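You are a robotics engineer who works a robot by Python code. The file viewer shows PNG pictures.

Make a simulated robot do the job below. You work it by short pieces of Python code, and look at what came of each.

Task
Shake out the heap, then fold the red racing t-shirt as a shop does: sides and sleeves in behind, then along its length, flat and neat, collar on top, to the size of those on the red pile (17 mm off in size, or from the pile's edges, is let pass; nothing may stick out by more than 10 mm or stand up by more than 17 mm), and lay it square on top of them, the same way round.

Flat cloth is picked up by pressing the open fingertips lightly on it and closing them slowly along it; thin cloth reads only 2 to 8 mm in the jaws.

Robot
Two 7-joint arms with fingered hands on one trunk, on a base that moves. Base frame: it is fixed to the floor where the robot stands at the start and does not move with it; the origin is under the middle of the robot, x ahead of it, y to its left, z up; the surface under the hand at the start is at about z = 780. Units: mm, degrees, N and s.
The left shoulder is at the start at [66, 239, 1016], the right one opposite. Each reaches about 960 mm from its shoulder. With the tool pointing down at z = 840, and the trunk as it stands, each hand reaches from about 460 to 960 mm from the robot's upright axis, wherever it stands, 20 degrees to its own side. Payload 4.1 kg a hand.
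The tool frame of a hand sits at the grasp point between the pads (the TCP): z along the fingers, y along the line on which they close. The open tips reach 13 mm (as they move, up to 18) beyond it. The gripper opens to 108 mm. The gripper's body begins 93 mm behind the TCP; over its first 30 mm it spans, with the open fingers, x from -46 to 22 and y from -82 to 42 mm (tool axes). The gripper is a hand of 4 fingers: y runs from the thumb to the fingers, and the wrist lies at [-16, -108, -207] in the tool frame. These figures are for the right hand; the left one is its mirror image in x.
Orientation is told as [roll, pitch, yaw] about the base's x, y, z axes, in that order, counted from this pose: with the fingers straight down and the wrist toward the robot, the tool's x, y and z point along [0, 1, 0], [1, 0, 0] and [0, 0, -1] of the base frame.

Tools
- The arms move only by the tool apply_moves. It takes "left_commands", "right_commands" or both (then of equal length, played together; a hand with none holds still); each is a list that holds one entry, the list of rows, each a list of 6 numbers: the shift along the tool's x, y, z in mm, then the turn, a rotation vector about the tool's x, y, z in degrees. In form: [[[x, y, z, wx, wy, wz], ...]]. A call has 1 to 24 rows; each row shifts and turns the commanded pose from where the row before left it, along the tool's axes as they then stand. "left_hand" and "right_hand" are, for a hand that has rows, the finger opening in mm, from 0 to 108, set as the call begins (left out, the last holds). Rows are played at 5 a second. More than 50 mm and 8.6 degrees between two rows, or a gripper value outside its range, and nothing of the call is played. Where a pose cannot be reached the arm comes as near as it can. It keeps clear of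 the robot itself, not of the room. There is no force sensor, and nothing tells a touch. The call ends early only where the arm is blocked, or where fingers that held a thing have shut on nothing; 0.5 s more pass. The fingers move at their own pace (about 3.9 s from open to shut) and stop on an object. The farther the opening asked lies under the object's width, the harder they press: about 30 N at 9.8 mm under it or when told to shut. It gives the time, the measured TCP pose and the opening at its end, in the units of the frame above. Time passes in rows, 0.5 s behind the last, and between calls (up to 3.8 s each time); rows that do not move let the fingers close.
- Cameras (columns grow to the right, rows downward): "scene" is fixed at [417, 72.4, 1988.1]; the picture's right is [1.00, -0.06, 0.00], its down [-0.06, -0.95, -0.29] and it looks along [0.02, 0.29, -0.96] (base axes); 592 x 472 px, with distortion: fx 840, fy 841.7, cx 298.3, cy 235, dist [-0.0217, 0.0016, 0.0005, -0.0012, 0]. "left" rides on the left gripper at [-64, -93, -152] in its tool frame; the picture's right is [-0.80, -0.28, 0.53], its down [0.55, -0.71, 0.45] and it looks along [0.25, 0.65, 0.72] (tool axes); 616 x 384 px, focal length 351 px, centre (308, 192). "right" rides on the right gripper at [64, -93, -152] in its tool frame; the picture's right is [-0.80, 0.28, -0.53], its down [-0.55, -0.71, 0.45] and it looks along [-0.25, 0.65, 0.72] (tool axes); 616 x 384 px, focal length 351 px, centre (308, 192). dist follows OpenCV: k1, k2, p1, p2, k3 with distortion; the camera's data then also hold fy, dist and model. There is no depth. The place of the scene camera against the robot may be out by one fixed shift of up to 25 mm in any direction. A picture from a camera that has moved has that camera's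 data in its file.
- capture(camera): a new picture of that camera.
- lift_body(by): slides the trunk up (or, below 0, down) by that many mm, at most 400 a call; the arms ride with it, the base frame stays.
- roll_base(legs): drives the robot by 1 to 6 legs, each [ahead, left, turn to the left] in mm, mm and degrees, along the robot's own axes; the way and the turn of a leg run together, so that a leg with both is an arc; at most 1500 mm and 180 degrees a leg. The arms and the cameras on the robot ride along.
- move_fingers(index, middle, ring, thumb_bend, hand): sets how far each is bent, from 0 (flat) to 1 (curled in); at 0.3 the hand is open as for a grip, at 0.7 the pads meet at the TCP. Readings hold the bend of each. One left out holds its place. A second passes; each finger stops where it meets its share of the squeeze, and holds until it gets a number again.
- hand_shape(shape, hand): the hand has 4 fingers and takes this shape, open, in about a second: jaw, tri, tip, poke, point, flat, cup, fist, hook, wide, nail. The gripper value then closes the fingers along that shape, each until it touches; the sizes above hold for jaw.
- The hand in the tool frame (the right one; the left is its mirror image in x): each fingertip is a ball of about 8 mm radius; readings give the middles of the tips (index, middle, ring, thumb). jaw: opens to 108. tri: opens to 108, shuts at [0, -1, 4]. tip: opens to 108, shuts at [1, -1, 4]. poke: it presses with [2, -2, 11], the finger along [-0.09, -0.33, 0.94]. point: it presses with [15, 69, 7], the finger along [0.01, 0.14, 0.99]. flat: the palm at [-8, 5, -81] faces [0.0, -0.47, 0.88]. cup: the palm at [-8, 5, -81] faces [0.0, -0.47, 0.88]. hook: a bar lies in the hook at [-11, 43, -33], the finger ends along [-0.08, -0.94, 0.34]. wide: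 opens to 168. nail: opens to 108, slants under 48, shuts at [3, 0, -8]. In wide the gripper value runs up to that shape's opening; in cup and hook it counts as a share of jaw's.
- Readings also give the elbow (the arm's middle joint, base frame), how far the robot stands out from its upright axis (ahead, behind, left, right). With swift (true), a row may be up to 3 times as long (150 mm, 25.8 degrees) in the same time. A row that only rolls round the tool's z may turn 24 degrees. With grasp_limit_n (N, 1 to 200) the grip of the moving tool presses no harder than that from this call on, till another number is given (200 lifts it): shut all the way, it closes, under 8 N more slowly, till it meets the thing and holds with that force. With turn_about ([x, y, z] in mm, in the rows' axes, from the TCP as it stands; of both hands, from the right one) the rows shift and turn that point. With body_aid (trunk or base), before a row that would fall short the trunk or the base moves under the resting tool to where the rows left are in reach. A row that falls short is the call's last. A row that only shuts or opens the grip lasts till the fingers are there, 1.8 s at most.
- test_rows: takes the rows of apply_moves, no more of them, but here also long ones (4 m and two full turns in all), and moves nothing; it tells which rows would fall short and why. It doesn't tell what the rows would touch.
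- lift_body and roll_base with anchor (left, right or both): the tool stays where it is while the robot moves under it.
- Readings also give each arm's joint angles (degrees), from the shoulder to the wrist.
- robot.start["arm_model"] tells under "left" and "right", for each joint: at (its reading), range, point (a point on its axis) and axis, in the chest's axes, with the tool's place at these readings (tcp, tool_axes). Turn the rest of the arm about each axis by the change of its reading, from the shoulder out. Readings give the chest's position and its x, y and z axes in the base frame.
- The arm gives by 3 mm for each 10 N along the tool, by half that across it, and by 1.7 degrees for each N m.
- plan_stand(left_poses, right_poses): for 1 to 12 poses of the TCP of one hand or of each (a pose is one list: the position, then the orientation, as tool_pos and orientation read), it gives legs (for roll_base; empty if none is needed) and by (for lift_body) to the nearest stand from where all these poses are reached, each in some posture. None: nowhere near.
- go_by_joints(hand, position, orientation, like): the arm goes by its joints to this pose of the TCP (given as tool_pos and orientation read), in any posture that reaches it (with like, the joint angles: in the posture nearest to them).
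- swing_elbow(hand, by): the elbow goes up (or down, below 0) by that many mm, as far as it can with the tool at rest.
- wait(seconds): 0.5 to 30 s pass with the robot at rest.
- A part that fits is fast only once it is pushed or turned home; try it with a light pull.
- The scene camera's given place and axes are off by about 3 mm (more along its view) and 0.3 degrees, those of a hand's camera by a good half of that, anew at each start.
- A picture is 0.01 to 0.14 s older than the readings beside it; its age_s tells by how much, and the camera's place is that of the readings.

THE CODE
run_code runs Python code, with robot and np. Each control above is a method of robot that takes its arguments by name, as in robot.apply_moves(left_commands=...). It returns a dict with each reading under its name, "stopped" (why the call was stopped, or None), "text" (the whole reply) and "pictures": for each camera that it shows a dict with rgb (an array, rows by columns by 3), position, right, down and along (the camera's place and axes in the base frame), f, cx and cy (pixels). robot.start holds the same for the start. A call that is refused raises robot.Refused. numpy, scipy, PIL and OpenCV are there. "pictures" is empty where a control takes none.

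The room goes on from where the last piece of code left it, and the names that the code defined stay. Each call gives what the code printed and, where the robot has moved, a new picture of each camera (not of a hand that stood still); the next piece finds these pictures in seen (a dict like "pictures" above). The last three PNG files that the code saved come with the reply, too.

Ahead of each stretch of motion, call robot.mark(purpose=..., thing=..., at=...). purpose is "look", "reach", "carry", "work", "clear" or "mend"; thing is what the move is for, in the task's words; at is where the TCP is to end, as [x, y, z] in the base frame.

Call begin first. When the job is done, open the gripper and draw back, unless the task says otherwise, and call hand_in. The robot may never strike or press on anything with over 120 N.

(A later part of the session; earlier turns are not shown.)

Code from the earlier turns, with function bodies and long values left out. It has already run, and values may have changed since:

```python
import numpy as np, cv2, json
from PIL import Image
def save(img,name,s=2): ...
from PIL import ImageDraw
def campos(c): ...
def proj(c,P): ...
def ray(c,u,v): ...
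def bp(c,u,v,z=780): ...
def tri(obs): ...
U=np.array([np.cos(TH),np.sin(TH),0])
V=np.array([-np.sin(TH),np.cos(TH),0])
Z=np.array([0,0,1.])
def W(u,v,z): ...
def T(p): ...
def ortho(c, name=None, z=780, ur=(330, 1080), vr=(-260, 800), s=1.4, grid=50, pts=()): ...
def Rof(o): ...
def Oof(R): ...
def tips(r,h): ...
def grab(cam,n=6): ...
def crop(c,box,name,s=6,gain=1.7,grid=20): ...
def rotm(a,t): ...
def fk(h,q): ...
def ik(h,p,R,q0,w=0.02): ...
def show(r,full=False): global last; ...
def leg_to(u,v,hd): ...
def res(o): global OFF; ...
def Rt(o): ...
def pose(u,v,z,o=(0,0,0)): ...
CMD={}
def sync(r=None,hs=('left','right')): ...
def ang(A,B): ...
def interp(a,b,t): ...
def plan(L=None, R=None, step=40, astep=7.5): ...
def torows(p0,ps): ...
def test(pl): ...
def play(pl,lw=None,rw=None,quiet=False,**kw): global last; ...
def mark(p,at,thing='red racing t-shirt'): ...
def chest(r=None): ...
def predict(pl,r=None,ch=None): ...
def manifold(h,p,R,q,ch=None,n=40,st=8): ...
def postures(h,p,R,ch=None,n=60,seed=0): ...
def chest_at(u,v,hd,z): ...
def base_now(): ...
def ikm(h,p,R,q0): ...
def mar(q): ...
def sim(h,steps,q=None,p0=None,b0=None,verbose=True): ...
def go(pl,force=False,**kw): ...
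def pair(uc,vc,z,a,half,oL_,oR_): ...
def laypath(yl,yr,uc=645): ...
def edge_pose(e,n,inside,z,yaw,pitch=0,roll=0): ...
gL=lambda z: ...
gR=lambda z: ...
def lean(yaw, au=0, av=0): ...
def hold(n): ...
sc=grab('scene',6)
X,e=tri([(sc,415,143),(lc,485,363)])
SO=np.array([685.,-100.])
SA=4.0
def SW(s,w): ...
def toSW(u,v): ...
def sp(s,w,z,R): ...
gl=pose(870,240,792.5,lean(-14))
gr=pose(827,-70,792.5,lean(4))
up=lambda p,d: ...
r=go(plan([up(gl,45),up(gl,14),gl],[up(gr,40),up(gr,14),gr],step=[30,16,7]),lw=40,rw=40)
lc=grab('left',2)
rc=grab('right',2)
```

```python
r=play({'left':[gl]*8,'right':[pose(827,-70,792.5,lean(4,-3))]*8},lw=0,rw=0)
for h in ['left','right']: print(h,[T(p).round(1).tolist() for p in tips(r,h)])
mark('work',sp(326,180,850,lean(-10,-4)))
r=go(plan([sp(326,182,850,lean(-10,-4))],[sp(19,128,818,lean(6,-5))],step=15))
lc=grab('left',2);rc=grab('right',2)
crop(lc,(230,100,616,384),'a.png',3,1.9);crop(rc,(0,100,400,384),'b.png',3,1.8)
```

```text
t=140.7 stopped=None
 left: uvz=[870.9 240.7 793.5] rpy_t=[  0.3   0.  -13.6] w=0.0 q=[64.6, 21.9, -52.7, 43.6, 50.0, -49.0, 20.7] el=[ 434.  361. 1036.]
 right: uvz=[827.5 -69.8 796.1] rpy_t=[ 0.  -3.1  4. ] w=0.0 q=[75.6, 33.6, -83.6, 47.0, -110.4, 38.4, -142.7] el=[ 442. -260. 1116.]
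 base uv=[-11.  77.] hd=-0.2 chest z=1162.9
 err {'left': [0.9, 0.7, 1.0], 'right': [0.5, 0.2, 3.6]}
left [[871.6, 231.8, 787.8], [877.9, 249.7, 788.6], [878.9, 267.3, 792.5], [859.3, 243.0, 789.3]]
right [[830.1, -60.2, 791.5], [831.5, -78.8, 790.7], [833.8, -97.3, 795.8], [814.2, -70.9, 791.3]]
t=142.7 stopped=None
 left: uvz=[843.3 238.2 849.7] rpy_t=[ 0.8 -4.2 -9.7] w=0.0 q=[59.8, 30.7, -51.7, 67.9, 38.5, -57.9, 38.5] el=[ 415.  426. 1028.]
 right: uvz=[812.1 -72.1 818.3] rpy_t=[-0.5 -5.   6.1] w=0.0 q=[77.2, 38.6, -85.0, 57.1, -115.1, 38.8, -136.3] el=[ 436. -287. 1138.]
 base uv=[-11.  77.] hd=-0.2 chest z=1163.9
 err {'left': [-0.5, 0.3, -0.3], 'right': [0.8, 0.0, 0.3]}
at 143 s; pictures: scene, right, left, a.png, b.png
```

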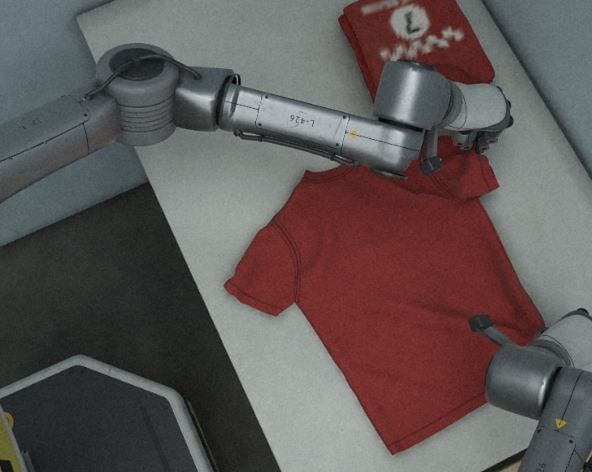

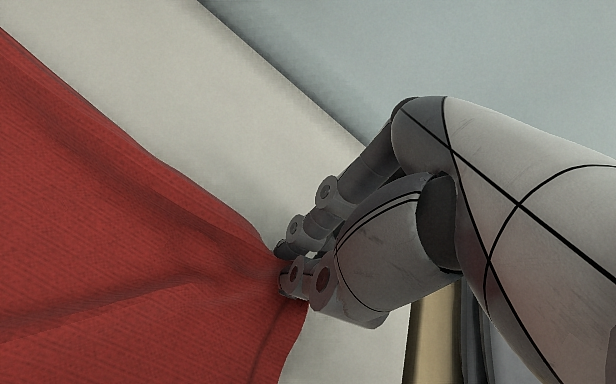

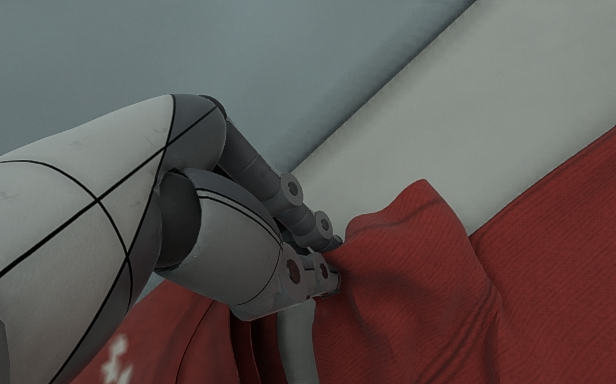

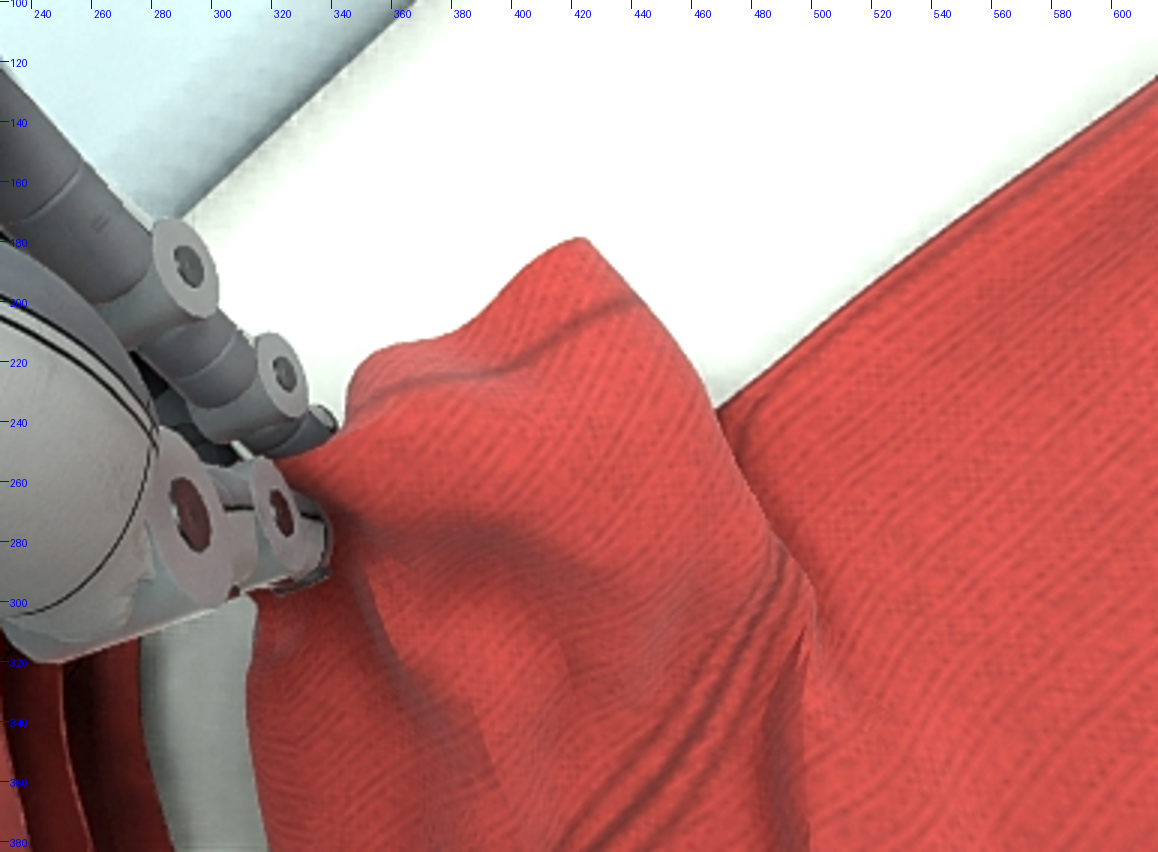

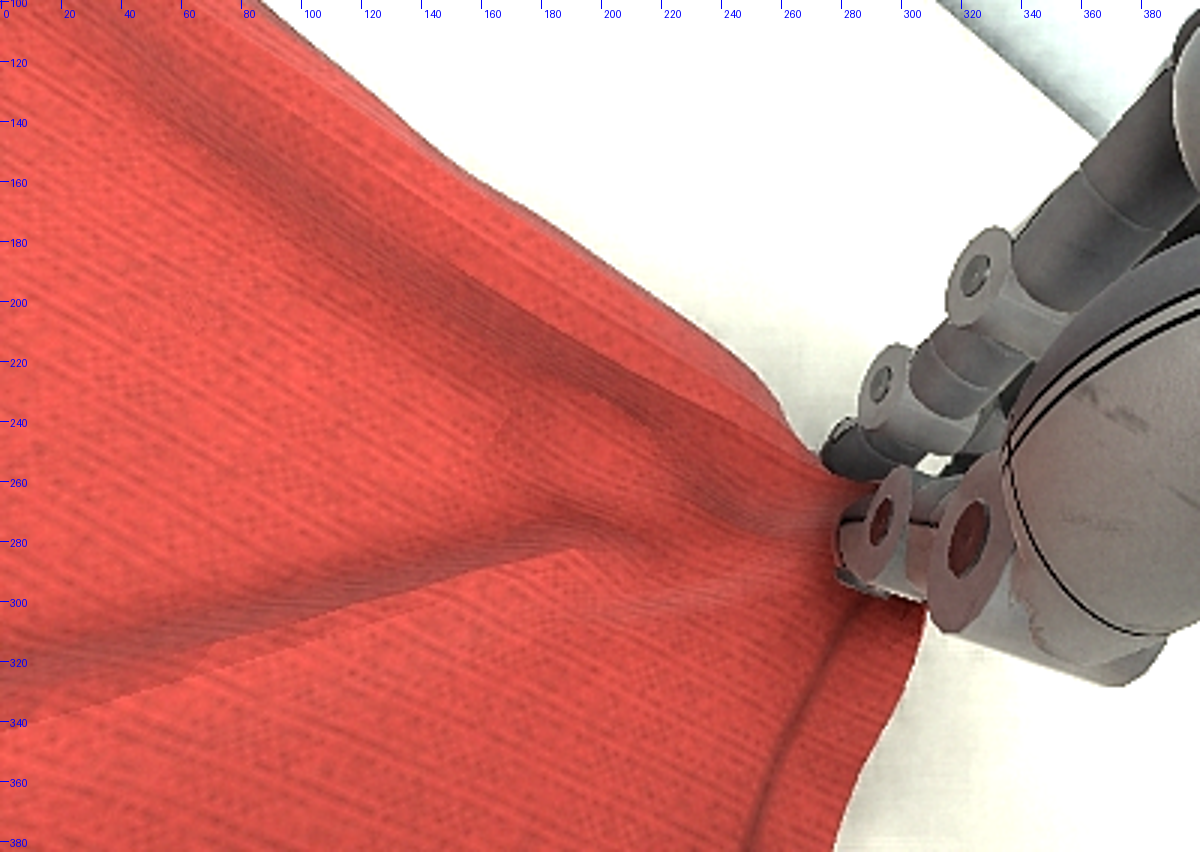

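```python
def redmask(im):
    f=im.astype(float);return (f[...,0]>1.5*f[...,1])&(f[...,0]>1.5*f[...,2])&(f[...,0]>40)
def orthos(c,name=None,z=785,sr=(-40,470),wr=(-270,270),s=2.2,grid=50,lines=(88,-88,0)):
    ws=wr[1]-np.arange(int((wr[1]-wr[0])*s))/s; ss=sr[1]-np.arange(int((sr[1]-sr[0])*s))/s
    S_,W_=np.meshgrid(ss,ws);a=np.radians(SA)
    uu=SO[0]-S_*np.sin(a)+W_*np.cos(a);vv=SO[1]+S_*np.cos(a)+W_*np.sin(a)
    P=uu[...,None]*U+vv[...,None]*V+z*Z
    px=proj(c,P.reshape(-1,3)).reshape(*uu.shape,2).astype(np.float32)
    raw=cv2.remap(c['rgb'],px[...,0],px[...,1],cv2.INTER_CUBIC)
    im=(255*np.clip(raw/255.*1.6,0,1)).astype(np.uint8)
    I=Image.fromarray(im);d=ImageDraw.Draw(I,'RGBA')
    for w in range(-300,300,grid):
        y=(wr[1]-w)*s;d.line([(0,y),(I.width,y)],fill=(0,255,255,40));d.text((2,y),str(w),fill=(0,0,255))
    for t in range(-100,500,grid):
        x=(sr[1]-t)*s;d.line([(x,0),(x,I.height)],fill=(0,255,255,40));d.text((x+2,2),str(t),fill=(0,0,255))
    for w in lines:
        y=(wr[1]-w)*s;d.line([(0,y),(I.width,y)],fill=(0,255,0,150))
    if name:I.save(name)
    m=redmask(raw);out={}
    for t in range(10,420,30):
        j=int((sr[1]-t)*s)
        if 0<=j<m.shape[1]:
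            k=np.where(m[:,j])[0]
            if len(k): out[t]=(round(float(ws[k[-1]])),round(float(ws[k[0]])))
    return out
sc=grab('scene',4);print(orthos(sc,'a.png'))
```

```text
{10: (-147, 13), 40: (-149, 116), 70: (-150, 144), 100: (-150, 145), 130: (-150, 146), 160: (-152, 151), 190: (-153, 155), 220: (-155, 160), 250: (-158, 162), 280: (-216, 205), 310: (-233, 211), 340: (-213, 185), 370: (-167, 178), 400: (-89, 18)}
at 143 s; pictures: a.png
```

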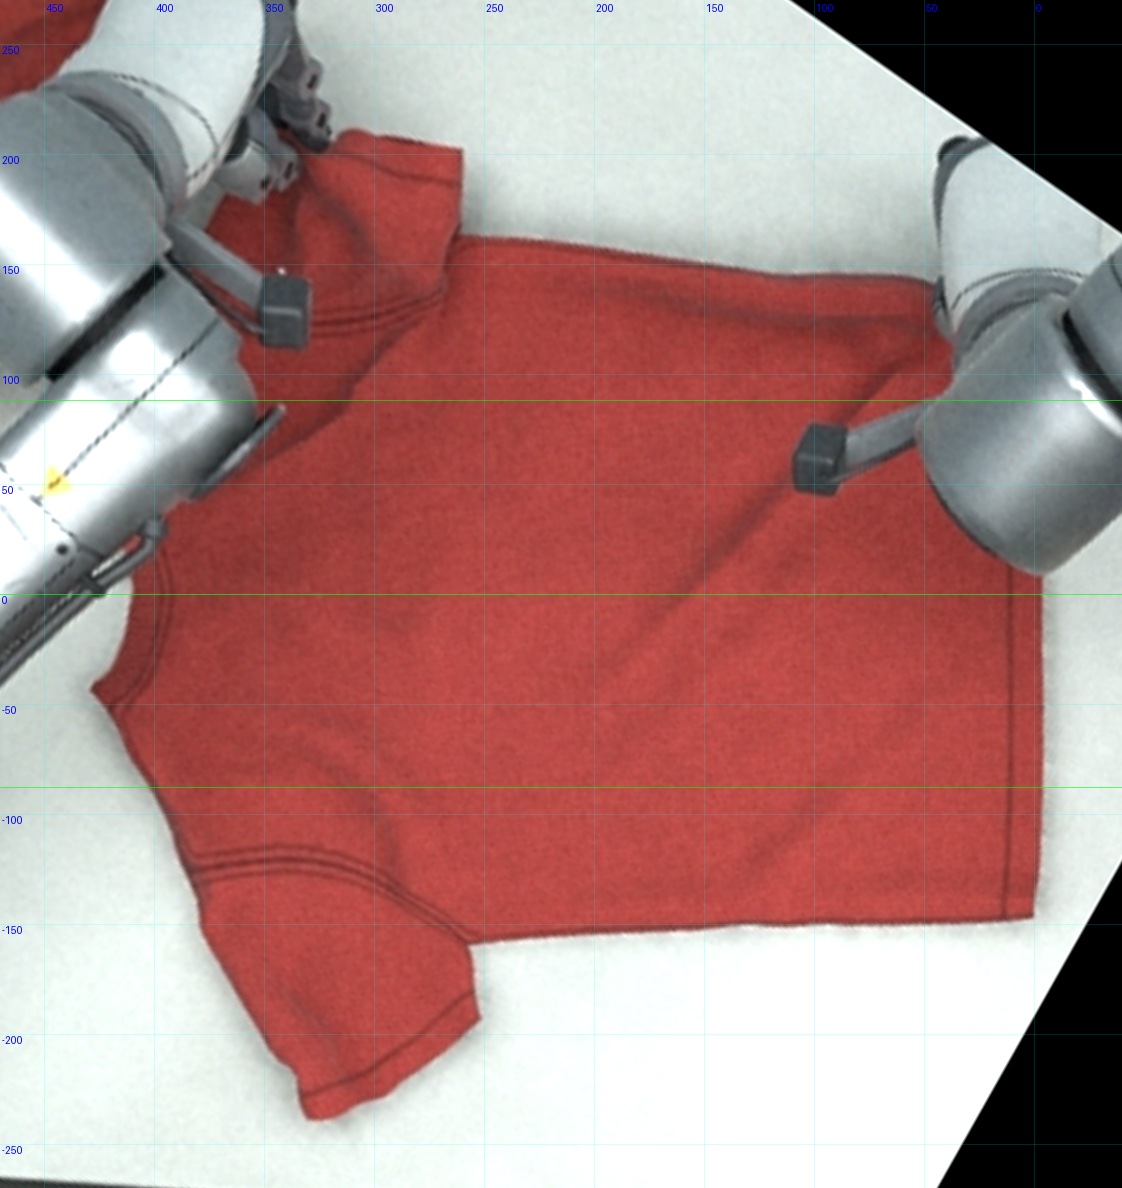

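```python
SO=np.array([697.,-99.]);SA=5.2
for h in CMD: print(h,toSW(*T(CMD[h][0])[:2]).round(1))
L=[sp(327,138,884,lean(-6,-10)),sp(329,85,896,lean(-3,-16)),sp(329,37,880,lean(0,-22)),sp(328,4,843,lean(2,-27)),sp(327,-7,815,lean(2,-30))]
R=[sp(15,103,826,lean(7,-8)),sp(14,87,828,lean(8,-11)),sp(14,74,824,lean(9,-14)),sp(14,65,816,lean(10,-17)),sp(15,61,809,lean(10,-18))]
pl=plan(L,R,step=20);predict(pl)
mark('work',L[-1])
r=go(pl)
sc=grab('scene',4);print(orthos(sc,'a.png',z=788))
```

```text
left [322.2 176.7]
right [ 16.4 116.3]
left q [ 27.  35. -52. 108. -20. -66.  76.] elbow [257. 498. 886.] vmax 501.0 zmin 886.0 err 0.0
right q [  71.   47.  -82.   84. -151.   43. -108.] elbow [ 409. -350. 1122.] vmax -293.0 zmin 1122.0 err 0.0
t=146.2 stopped=None
 left: uvz=[659.9 225.2 814.5] rpy_t=[ -1.1 -30.2   2.6] w=0.0 q=[27.9, 35.7, -53.8, 108.0, -20.8, -67.0, 77.6] el=[260. 502. 890.]
 right: uvz=[756.5 -78.6 809.7] rpy_t=[ -3.2 -17.8  10.7] w=0.0 q=[71.6, 47.7, -82.1, 84.4, -151.3, 42.8, -107.4] el=[ 405. -350. 1127.]
 base uv=[-11.  77.] hd=-0.2 chest z=1163.2
 err {'left': [-0.5, -0.8, -0.5], 'right': [0.1, -0.1, 0.7]}
{10: (-159, -124), 40: (-161, 45), 70: (-160, 84), 100: (-160, 85), 130: (-159, 85), 160: (-161, 85), 190: (-162, 84), 220: (-163, 83), 250: (-165, 82), 280: (-220, 80), 310: (-236, 80), 340: (-200, 80), 370: (30, 79), 400: (15, 270)}
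at 146 s; pictures: scene, right, left, a.png
```

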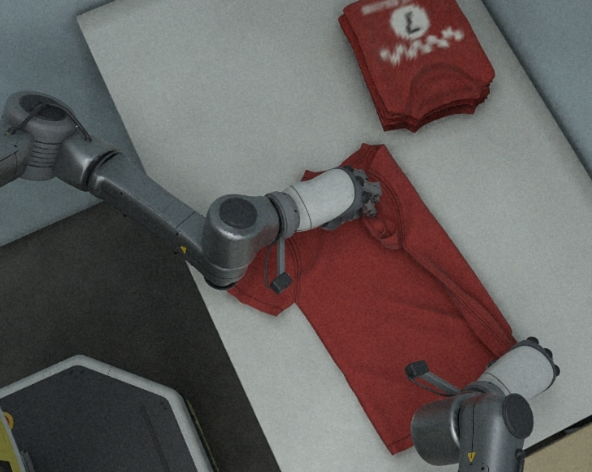

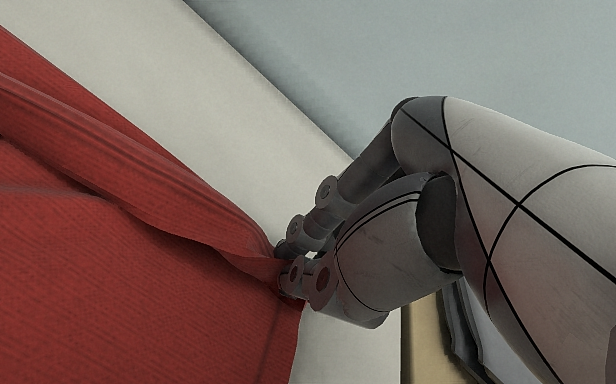

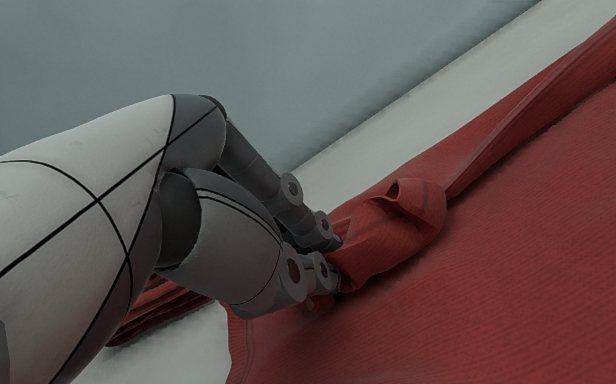

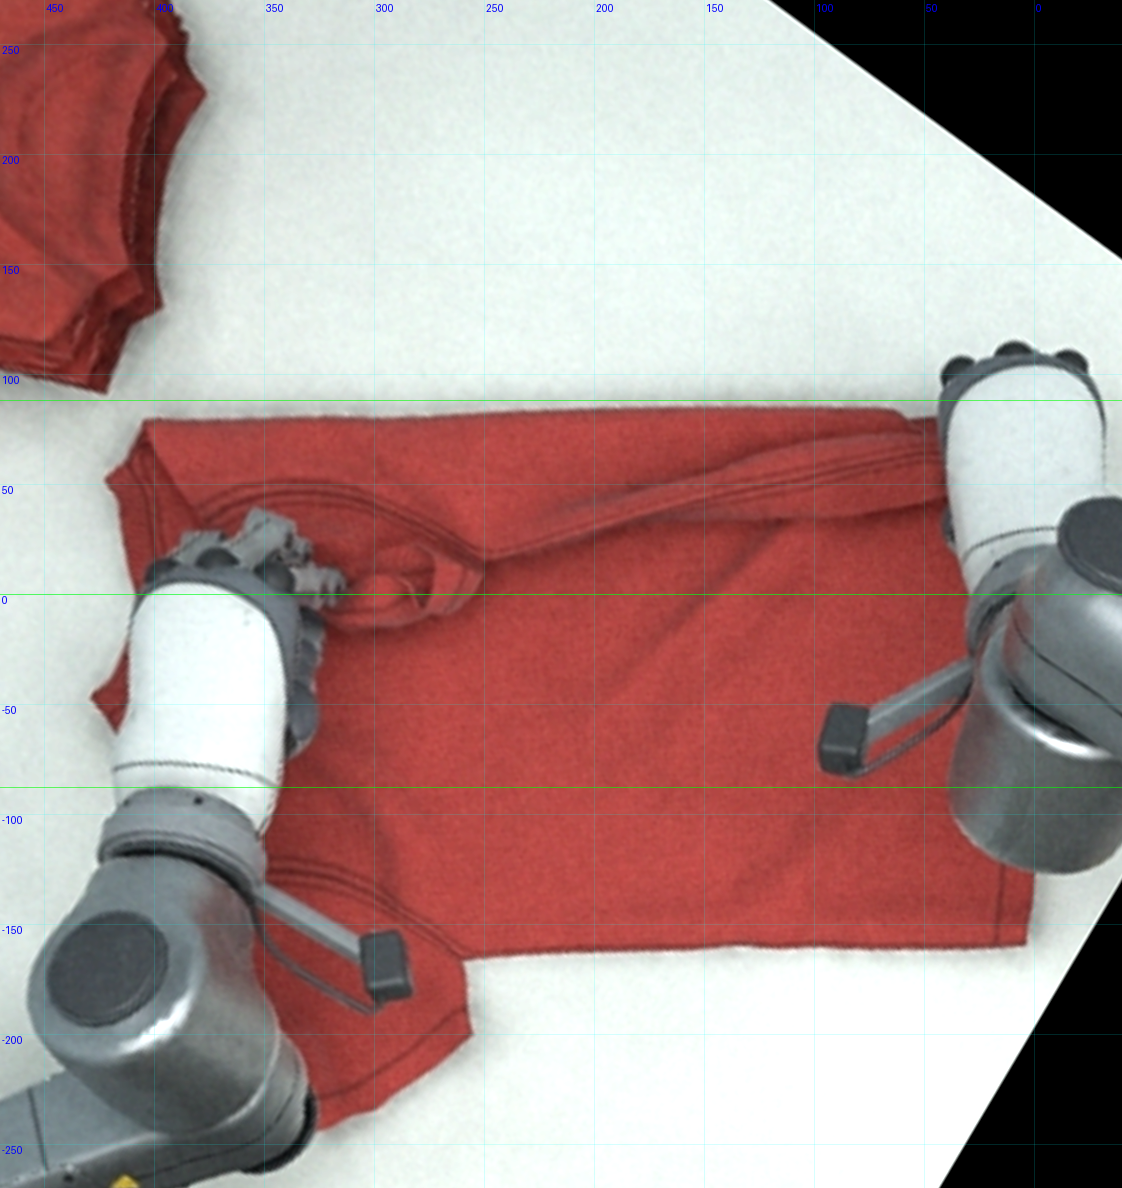

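```python
mark('clear',sp(327,-50,870,lean(0,-10)))
L=[CMD['left']]*4+[sp(327,-12,814,lean(2,-26)),sp(327,-24,811,lean(2,-20)),sp(327,-40,809,lean(2,-14)),sp(327,-56,812,lean(1,-10)),sp(330,-68,830,lean(0,-8)),sp(338,-66,858,lean(-4,-6)),sp(348,-56,885,lean(-8,-4))]
R=[CMD['right']]*4+[sp(15,55,808,lean(10,-14)),sp(15,43,806,lean(10,-9)),sp(15,28,804,lean(10,-4)),sp(15,12,805,lean(10,0)),sp(12,0,820,lean(10,0)),sp(0,0,846,lean(10,0)),sp(-15,5,872,lean(10,0))]
r=go({'left':L,'right':R},lw=34,rw=32)
sc=grab('scene',4);print(orthos(sc,'a.png',z=788))
```

```text
t=150.7 stopped=None
 left: uvz=[609.3 241.4 883.8] rpy_t=[ 0.6 -4.1 -7.6] w=33.8 q=[38.4, 43.8, -44.5, 124.1, 25.7, -87.4, 58.3] el=[309. 536. 962.]
 right: uvz=[ 702.9 -114.   872.1] rpy_t=[ 0.  -0.1 10. ] w=33.5 q=[81.1, 56.7, -87.7, 85.6, -112.7, 45.2, -131.2] el=[ 388. -381. 1200.]
 base uv=[-11.  77.] hd=-0.2 chest z=1162.8
 err {'left': [-0.4, -1.1, -1.2], 'right': [-0.5, -0.5, 0.1]}
{10: (-160, 85), 40: (-161, 85), 70: (-160, 85), 100: (-160, 86), 130: (-159, 86), 160: (-161, 85), 190: (-162, 84), 220: (-163, 83), 250: (-165, 81), 280: (-219, 80), 310: (-236, 80), 340: (-223, 80), 370: (-176, 79), 400: (-95, 270)}
at 151 s; pictures: scene, right, left, a.png
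```

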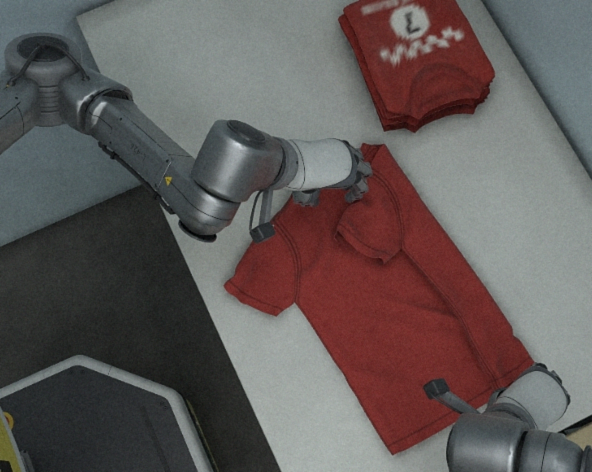

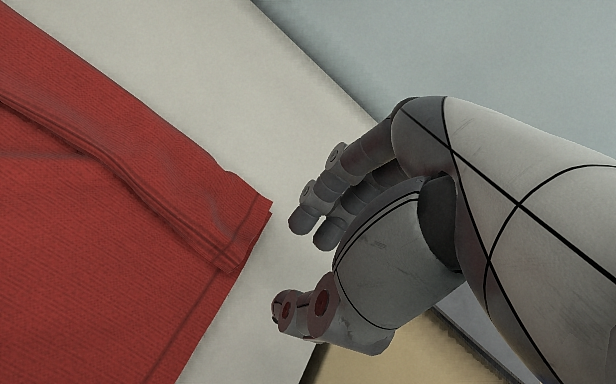

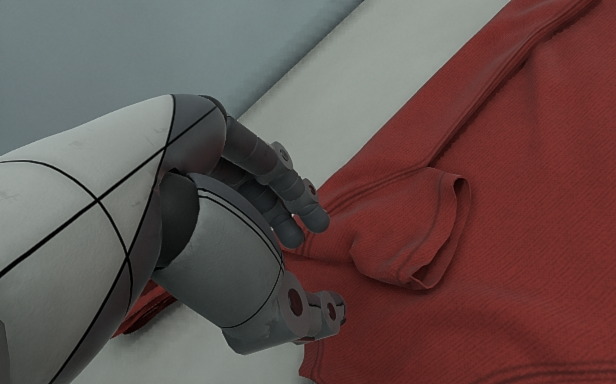

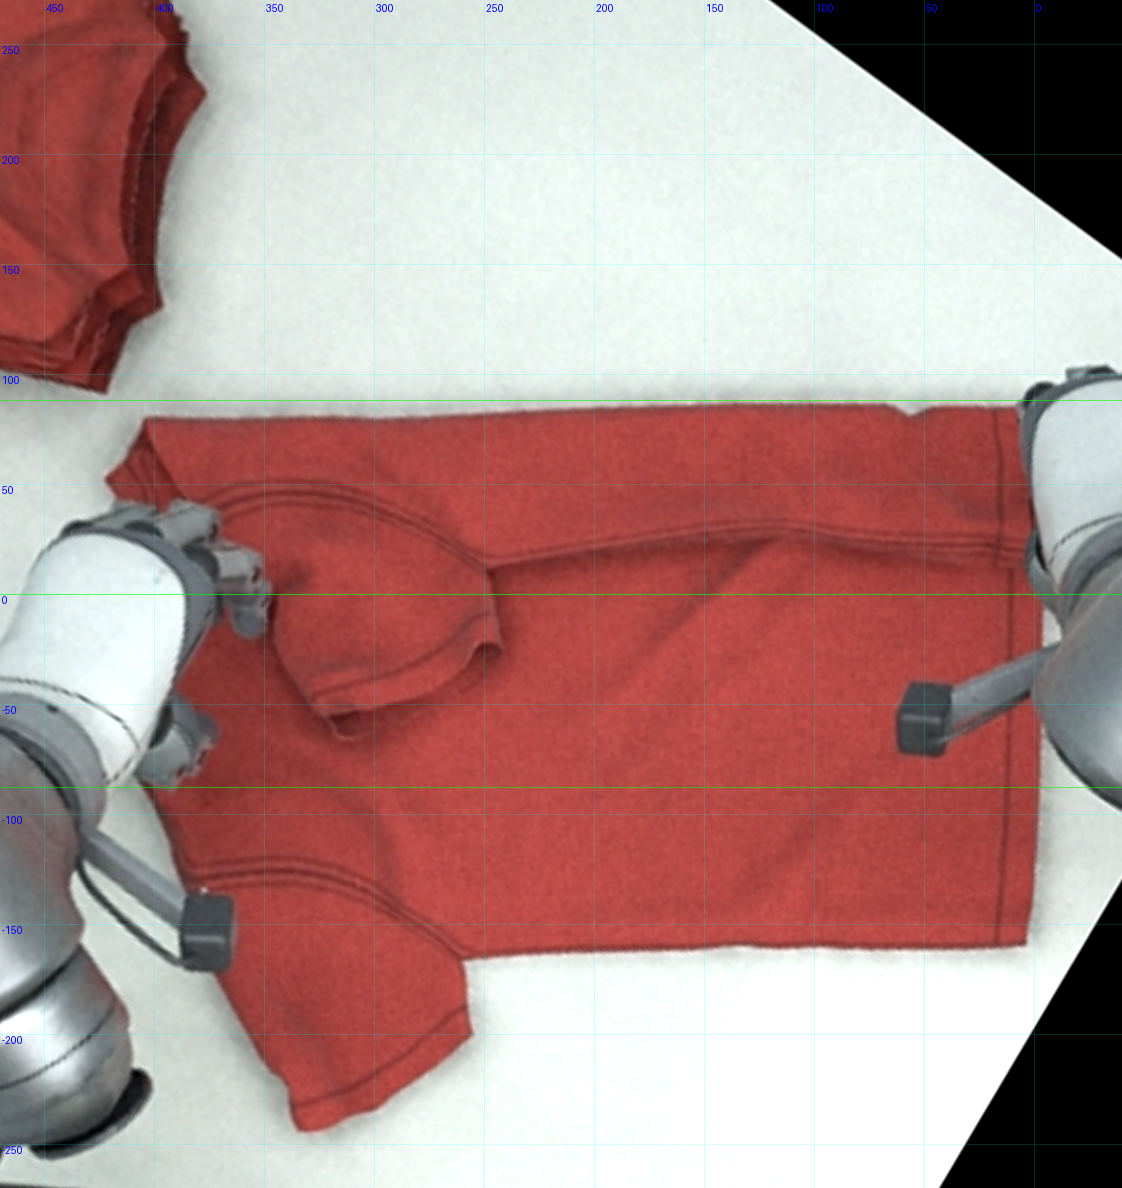

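```python
for B in [(-110,60,0,1163),(-150,60,0,1163),(-120,20,8,1163)]:
    print(B)
    sim('left',[(None,B),(sp(325,-222,850,lean(20)),None),(sp(325,-222,793,lean(20)),None),(sp(328,-90,896,lean(10,10)),None),(sp(328,0,818,lean(5,22)),None),(sp(328,60,812,lean(5,5)),None)])
    sim('right',[(None,B),(sp(19,-140,793,lean(5)),None),(sp(15,-92,828,lean(5,10)),None),(sp(15,-66,809,lean(5,20)),None),(sp(15,-10,805,lean(5,0)),None)])
```

```text
(-110, 60, 0, 1163)
  l [610. 242. 885.] q [ 46.  41. -44. 104.  32. -77.  49.] el [249. 495. 988.] vmax 525 marg 27 err 0.0
  l [446. 205. 850.] q [  35.   31.  -49.  126.   12. -113.   81.] el [204. 454. 905.] vmax 492 marg 2 err 0.0
  l [446. 205. 793.] q [  31.   32.  -53.  121.    7. -105.   83.] el [180. 461. 889.] vmax 461 marg 10 err 0.0
  l [578. 219. 896.] q [  51.   32.  -41.  101.   35. -102.   62.] el [282. 438. 987.] vmax 458 marg 10 err 0.0
  l [667. 228. 818.] q [ 62.  23. -45.  59.  45. -85.  41.] el [ 326.  360. 1026.] vmax 422 marg 19 err 0.0
  l [727. 233. 812.] q [ 59.  23. -47.  58.  34. -68.  45.] el [ 319.  365. 1012.] vmax 365 marg 38 err 0.0
  r [ 703. -113.  872.] q [  79.   43.  -84.   57. -100.   43. -154.] el [ 332. -326. 1162.] vmax -326 marg 18 err 0.0
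  r [556. -93. 793.] q [  74.   51.  -86.   92. -131.   52. -110.] el [ 303. -379. 1147.] vmax -346 marg 31 err 0.0
  r [604. -92. 828.] q [  75.   46.  -81.   74. -109.   56. -135.] el [ 319. -351. 1146.] vmax -351 marg 37 err 0.0
  r [630. -90. 809.] q [  74.   37.  -77.   53.  -98.   62. -153.] el [ 337. -302. 1116.] vmax -302 marg 19 err 0.0
  r [686. -85. 805.] q [  73.   39.  -79.   58. -116.   46. -139.] el [ 334. -309. 1115.] vmax -308 marg 25 err 0.0
(-150, 60, 0, 1163)
  l [610. 242. 885.] q [ 50.  38. -45.  95.  34. -73.  46.] el [229. 476. 999.] vmax 527 marg 26 err 0.0
  l [446. 205. 850.] q [  38.   31.  -48.  119.   14. -109.   79.] el [181. 448. 916.] vmax 476 marg 6 err 0.0
  l [446. 205. 793.] q [  34.   31.  -52.  114.   10. -101.   81.] el [159. 451. 898.] vmax 451 marg 14 err 0.0
  l [578. 219. 896.] q [ 55.  30. -42.  91.  35. -97.  59.] el [ 258.  421. 1003.] vmax 448 marg 14 err 0.0
  l [667. 228. 818.] q [ 71.  16. -48.  35.  50. -76.  32.] el [ 308.  299. 1068.] vmax 400 marg 23 err 0.0
  l [727. 233. 812.] q [ 68.  17. -50.  36.  41. -58.  38.] el [ 302.  307. 1051.] vmax 307 marg 34 err 0.0
  r [ 703. -113.  872.] q [  78.   37.  -80.   41.  -94.   44. -166.] el [ 305. -287. 1143.] vmax -287 marg 6 err 0.0
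  r [556. -93. 793.] q [  75.   48.  -87.   83. -126.   48. -117.] el [ 274. -361. 1145.] vmax -316 marg 20 err 0.0
  r [604. -92. 828.] q [  75.   42.  -79.   62. -105.   55. -144.] el [ 290. -325. 1136.] vmax -325 marg 28 err 0.0
  r [630. -90. 809.] q [  75.   30.  -74.   37.  -95.   62. -164.] el [ 308. -257. 1108.] vmax -257 marg 8 err 0.0
  r [686. -85. 805.] q [  74.   33.  -77.   44. -109.   43. -151.] el [ 304. -271. 1106.] vmax -267 marg 14 err 0.0
(-120, 20, 8, 1163)
  l [610. 242. 885.] q [ 52.  34. -47.  94.  35. -72.  42.] el [217. 458. 999.] vmax 521 marg 27 err 0.0
  l [446. 205. 850.] q [  39.   28.  -51.  120.   14. -107.   76.] el [163. 435. 914.] vmax 460 marg 8 err 0.0
  l [446. 205. 793.] q [ 35.  29. -54. 115.  10. -99.  77.] el [140. 437. 896.] vmax 437 marg 16 err 0.0
  l [578. 219. 896.] q [ 56.  27. -44.  91.  36. -96.  56.] el [ 247.  408. 1003.] vmax 434 marg 16 err 0.0
  l [667. 228. 818.] q [ 73.  11. -50.  34.  52. -75.  29.] el [ 305.  281. 1072.] vmax 386 marg 24 err 0.0
  l [727. 233. 812.] q [ 70.  11. -52.  34.  43. -57.  34.] el [ 299.  289. 1054.] vmax 289 marg 32 err 0.0
  r [ 703. -113.  872.] q [  79.   51.  -86.   63. -103.   44. -145.] el [ 355. -350. 1176.] vmax -350 marg 27 err 0.0
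  r [556. -93. 793.] q [  73.   56.  -87.   96. -133.   55. -103.] el [ 334. -390. 1156.] vmax -365 marg 31 err 0.0
  r [604. -92. 828.] q [  74.   53.  -82.   78. -110.   56. -128.] el [ 345. -369. 1157.] vmax -369 marg 44 err 0.0
  r [630. -90. 809.] q [  72.   45.  -78.   59.  -98.   61. -146.] el [ 360. -327. 1126.] vmax -327 marg 26 err 0.0
  r [686. -85. 805.] q [  72.   46.  -80.   64. -119.   47. -131.] el [ 358. -331. 1126.] vmax -331 marg 33 err 0.0
at 151 s; pictures: none, as the robot has not moved
```

```python
mark('reach',sp(325,-222,850,lean(20)))
r=robot.roll_base(legs=[leg_to(-120,60,0)]);sync(r);last=r
r=go(plan([sp(330,-215,845,lean(14))],[sp(16,-140,835,lean(5))],step=25),lw=40,rw=40)
sc=grab('scene',4);lc=grab('left',4);rc=grab('right',4)
orthos(sc,'a.png',z=788);crop(lc,(230,140,560,384),'b.png',3.5,1.9);crop(rc,(100,140,400,384),'c.png',3.5,1.7)
```

```text
t=153.6 stopped=None
 left: uvz=[452.1 210.1 845.3] rpy_t=[-0.1 -0.3 14.1] w=38.9 q=[35.0, 34.4, -48.8, 125.5, 14.1, -106.7, 77.0] el=[192. 472. 913.]
 right: uvz=[555.3 -96.4 836. ] rpy_t=[ 0.2 -0.1  5.1] w=40.3 q=[79.4, 53.6, -87.8, 93.8, -125.5, 52.1, -111.7] el=[ 290. -384. 1183.]
 base uv=[-122.   64.] hd=-0.1 chest z=1162.8
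 err {'left': [-0.8, -0.0, 0.3], 'right': [-0.8, -0.6, 1.0]}
at 154 s; pictures: scene, right, left, a.png, b.png, c.png
```

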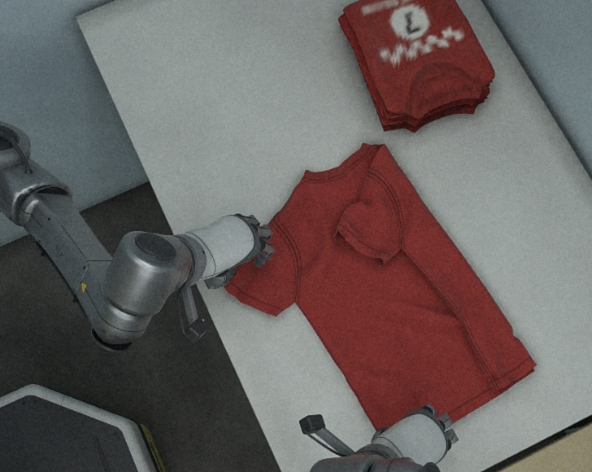

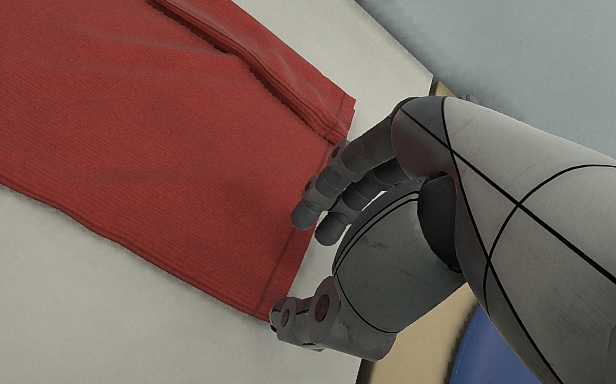

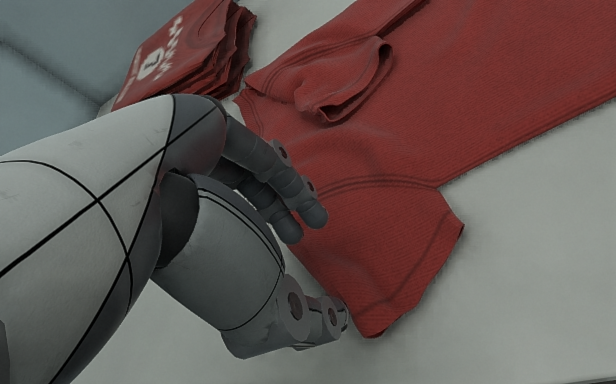

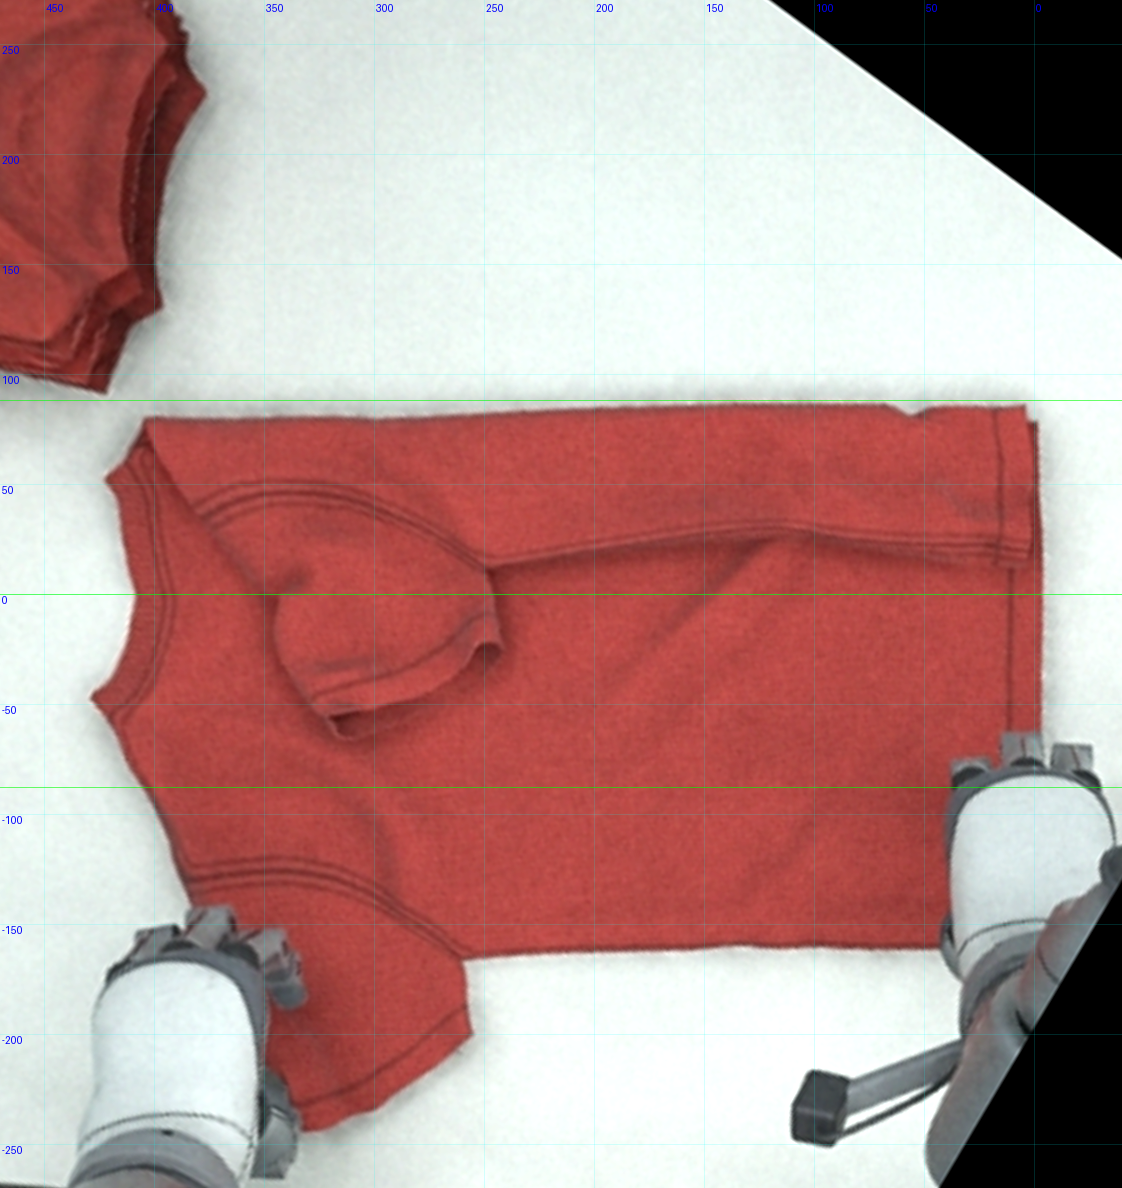

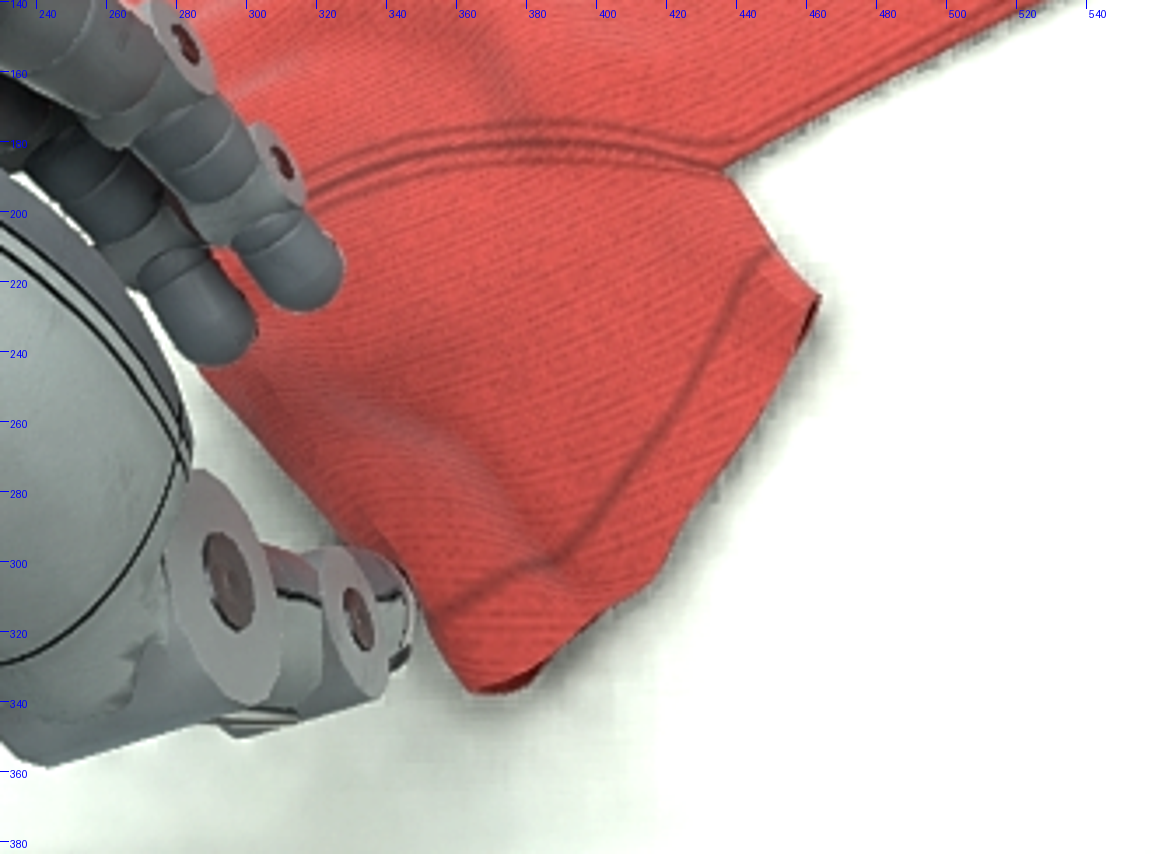

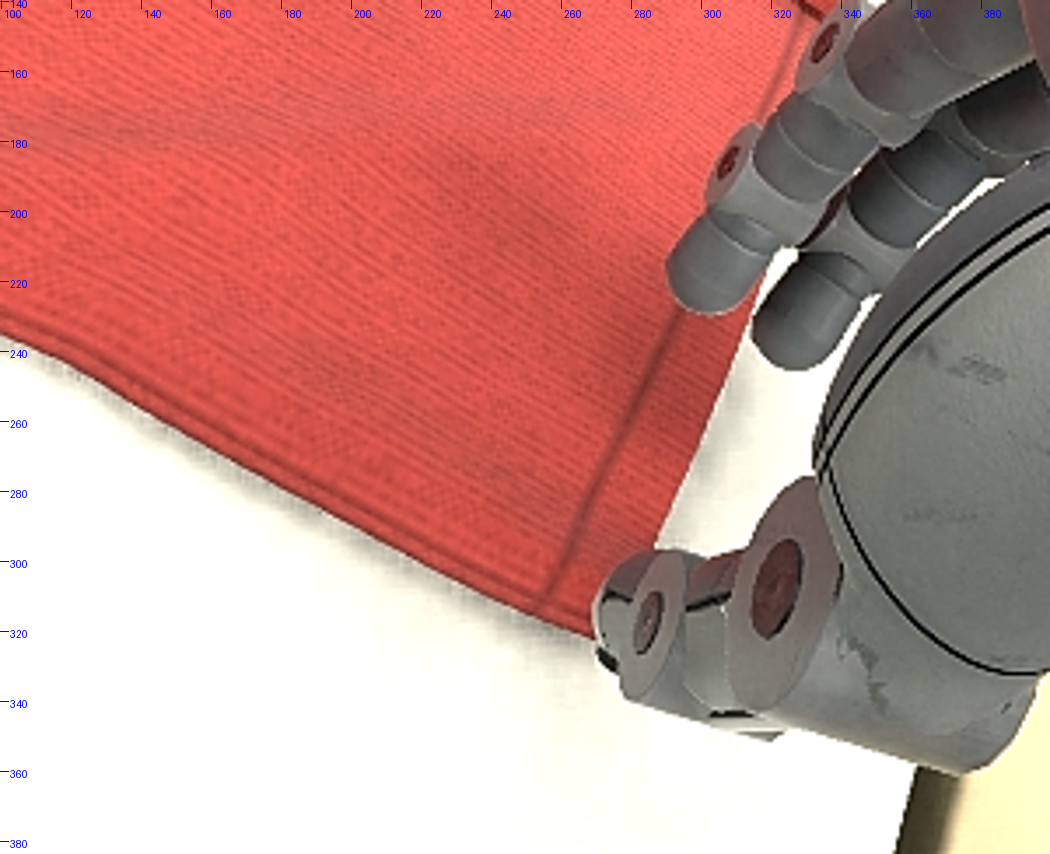

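```python
gl=sp(329,-222,792.5,lean(18,-5));gr=sp(20,-139,792.5,lean(5,-5.5))
mark('reach',gl)
r=go(plan([up(gl,14),gl],[up(gr,14),gr],step=[16,7]),quiet=True)
for h in ['left','right']: print(h,[np.r_[toSW(*T(p)[:2]),p[2]].round(1).tolist() for p in tips(r,h)])
r=play(hold(8),lw=0,rw=0)
mark('work',sp(327,-190,850,lean(16,2)))
r=go(plan([sp(328,-192,848,lean(16,2))],[sp(18,-125,817,lean(5,1))],step=15))
sc=grab('scene',4);print(orthos(sc,'a.png',z=788))
```

```text
left [[326.0, -195.0, 791.9], [344.8, -198.3, 792.6], [362.3, -202.7, 795.6], [325.1, -251.7, 789.0]]
right [[27.9, -111.8, 796.0], [10.6, -112.1, 794.6], [-8.2, -113.1, 798.5], [18.5, -167.3, 790.2]]
t=159.4 stopped=None
 left: uvz=[445.  208.  794.6] rpy_t=[-1.6 -4.8 17.8] w=0.0 q=[29.9, 33.8, -54.8, 122.1, 2.4, -100.6, 82.5] el=[162. 474. 889.]
 right: uvz=[556.3 -90.8 795.3] rpy_t=[-0.3 -5.7  5.1] w=0.0 q=[74.7, 51.2, -87.5, 95.7, -139.8, 52.2, -102.3] el=[ 292. -379. 1150.]
 base uv=[-122.   64.] hd=-0.1 chest z=1162.3
 err {'left': [-1.1, -0.5, 2.1], 'right': [-0.5, 0.9, 2.8]}
t=160.9 stopped=None
 left: uvz=[475.5 210.2 848.5] rpy_t=[ 0.5  1.7 15.8] w=0.0 q=[37.9, 33.4, -47.4, 120.8, 17.8, -106.9, 76.7] el=[210. 463. 923.]
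 right: uvz=[569.9 -92.4 817.6] rpy_t=[0.1 0.9 5.1] w=0.0 q=[78.5, 50.9, -88.5, 88.6, -123.9, 50.2, -114.4] el=[ 299. -371. 1172.]
 base uv=[-122.   64.] hd=-0.1 chest z=1162.7
 err {'left': [-0.6, -0.1, 0.5], 'right': [-1.0, -0.0, 0.6]}
{10: (-60, 85), 40: (-70, 84), 70: (-144, 84), 100: (-150, 85), 130: (-154, 85), 160: (-159, 84), 190: (-162, 82), 220: (-166, 80), 250: (-169, 78), 280: (-204, 74), 310: (-210, 73), 340: (-187, 72), 370: (-130, 70), 400: (-100, 270)}
at 161 s; pictures: scene, right, left, a.png
```

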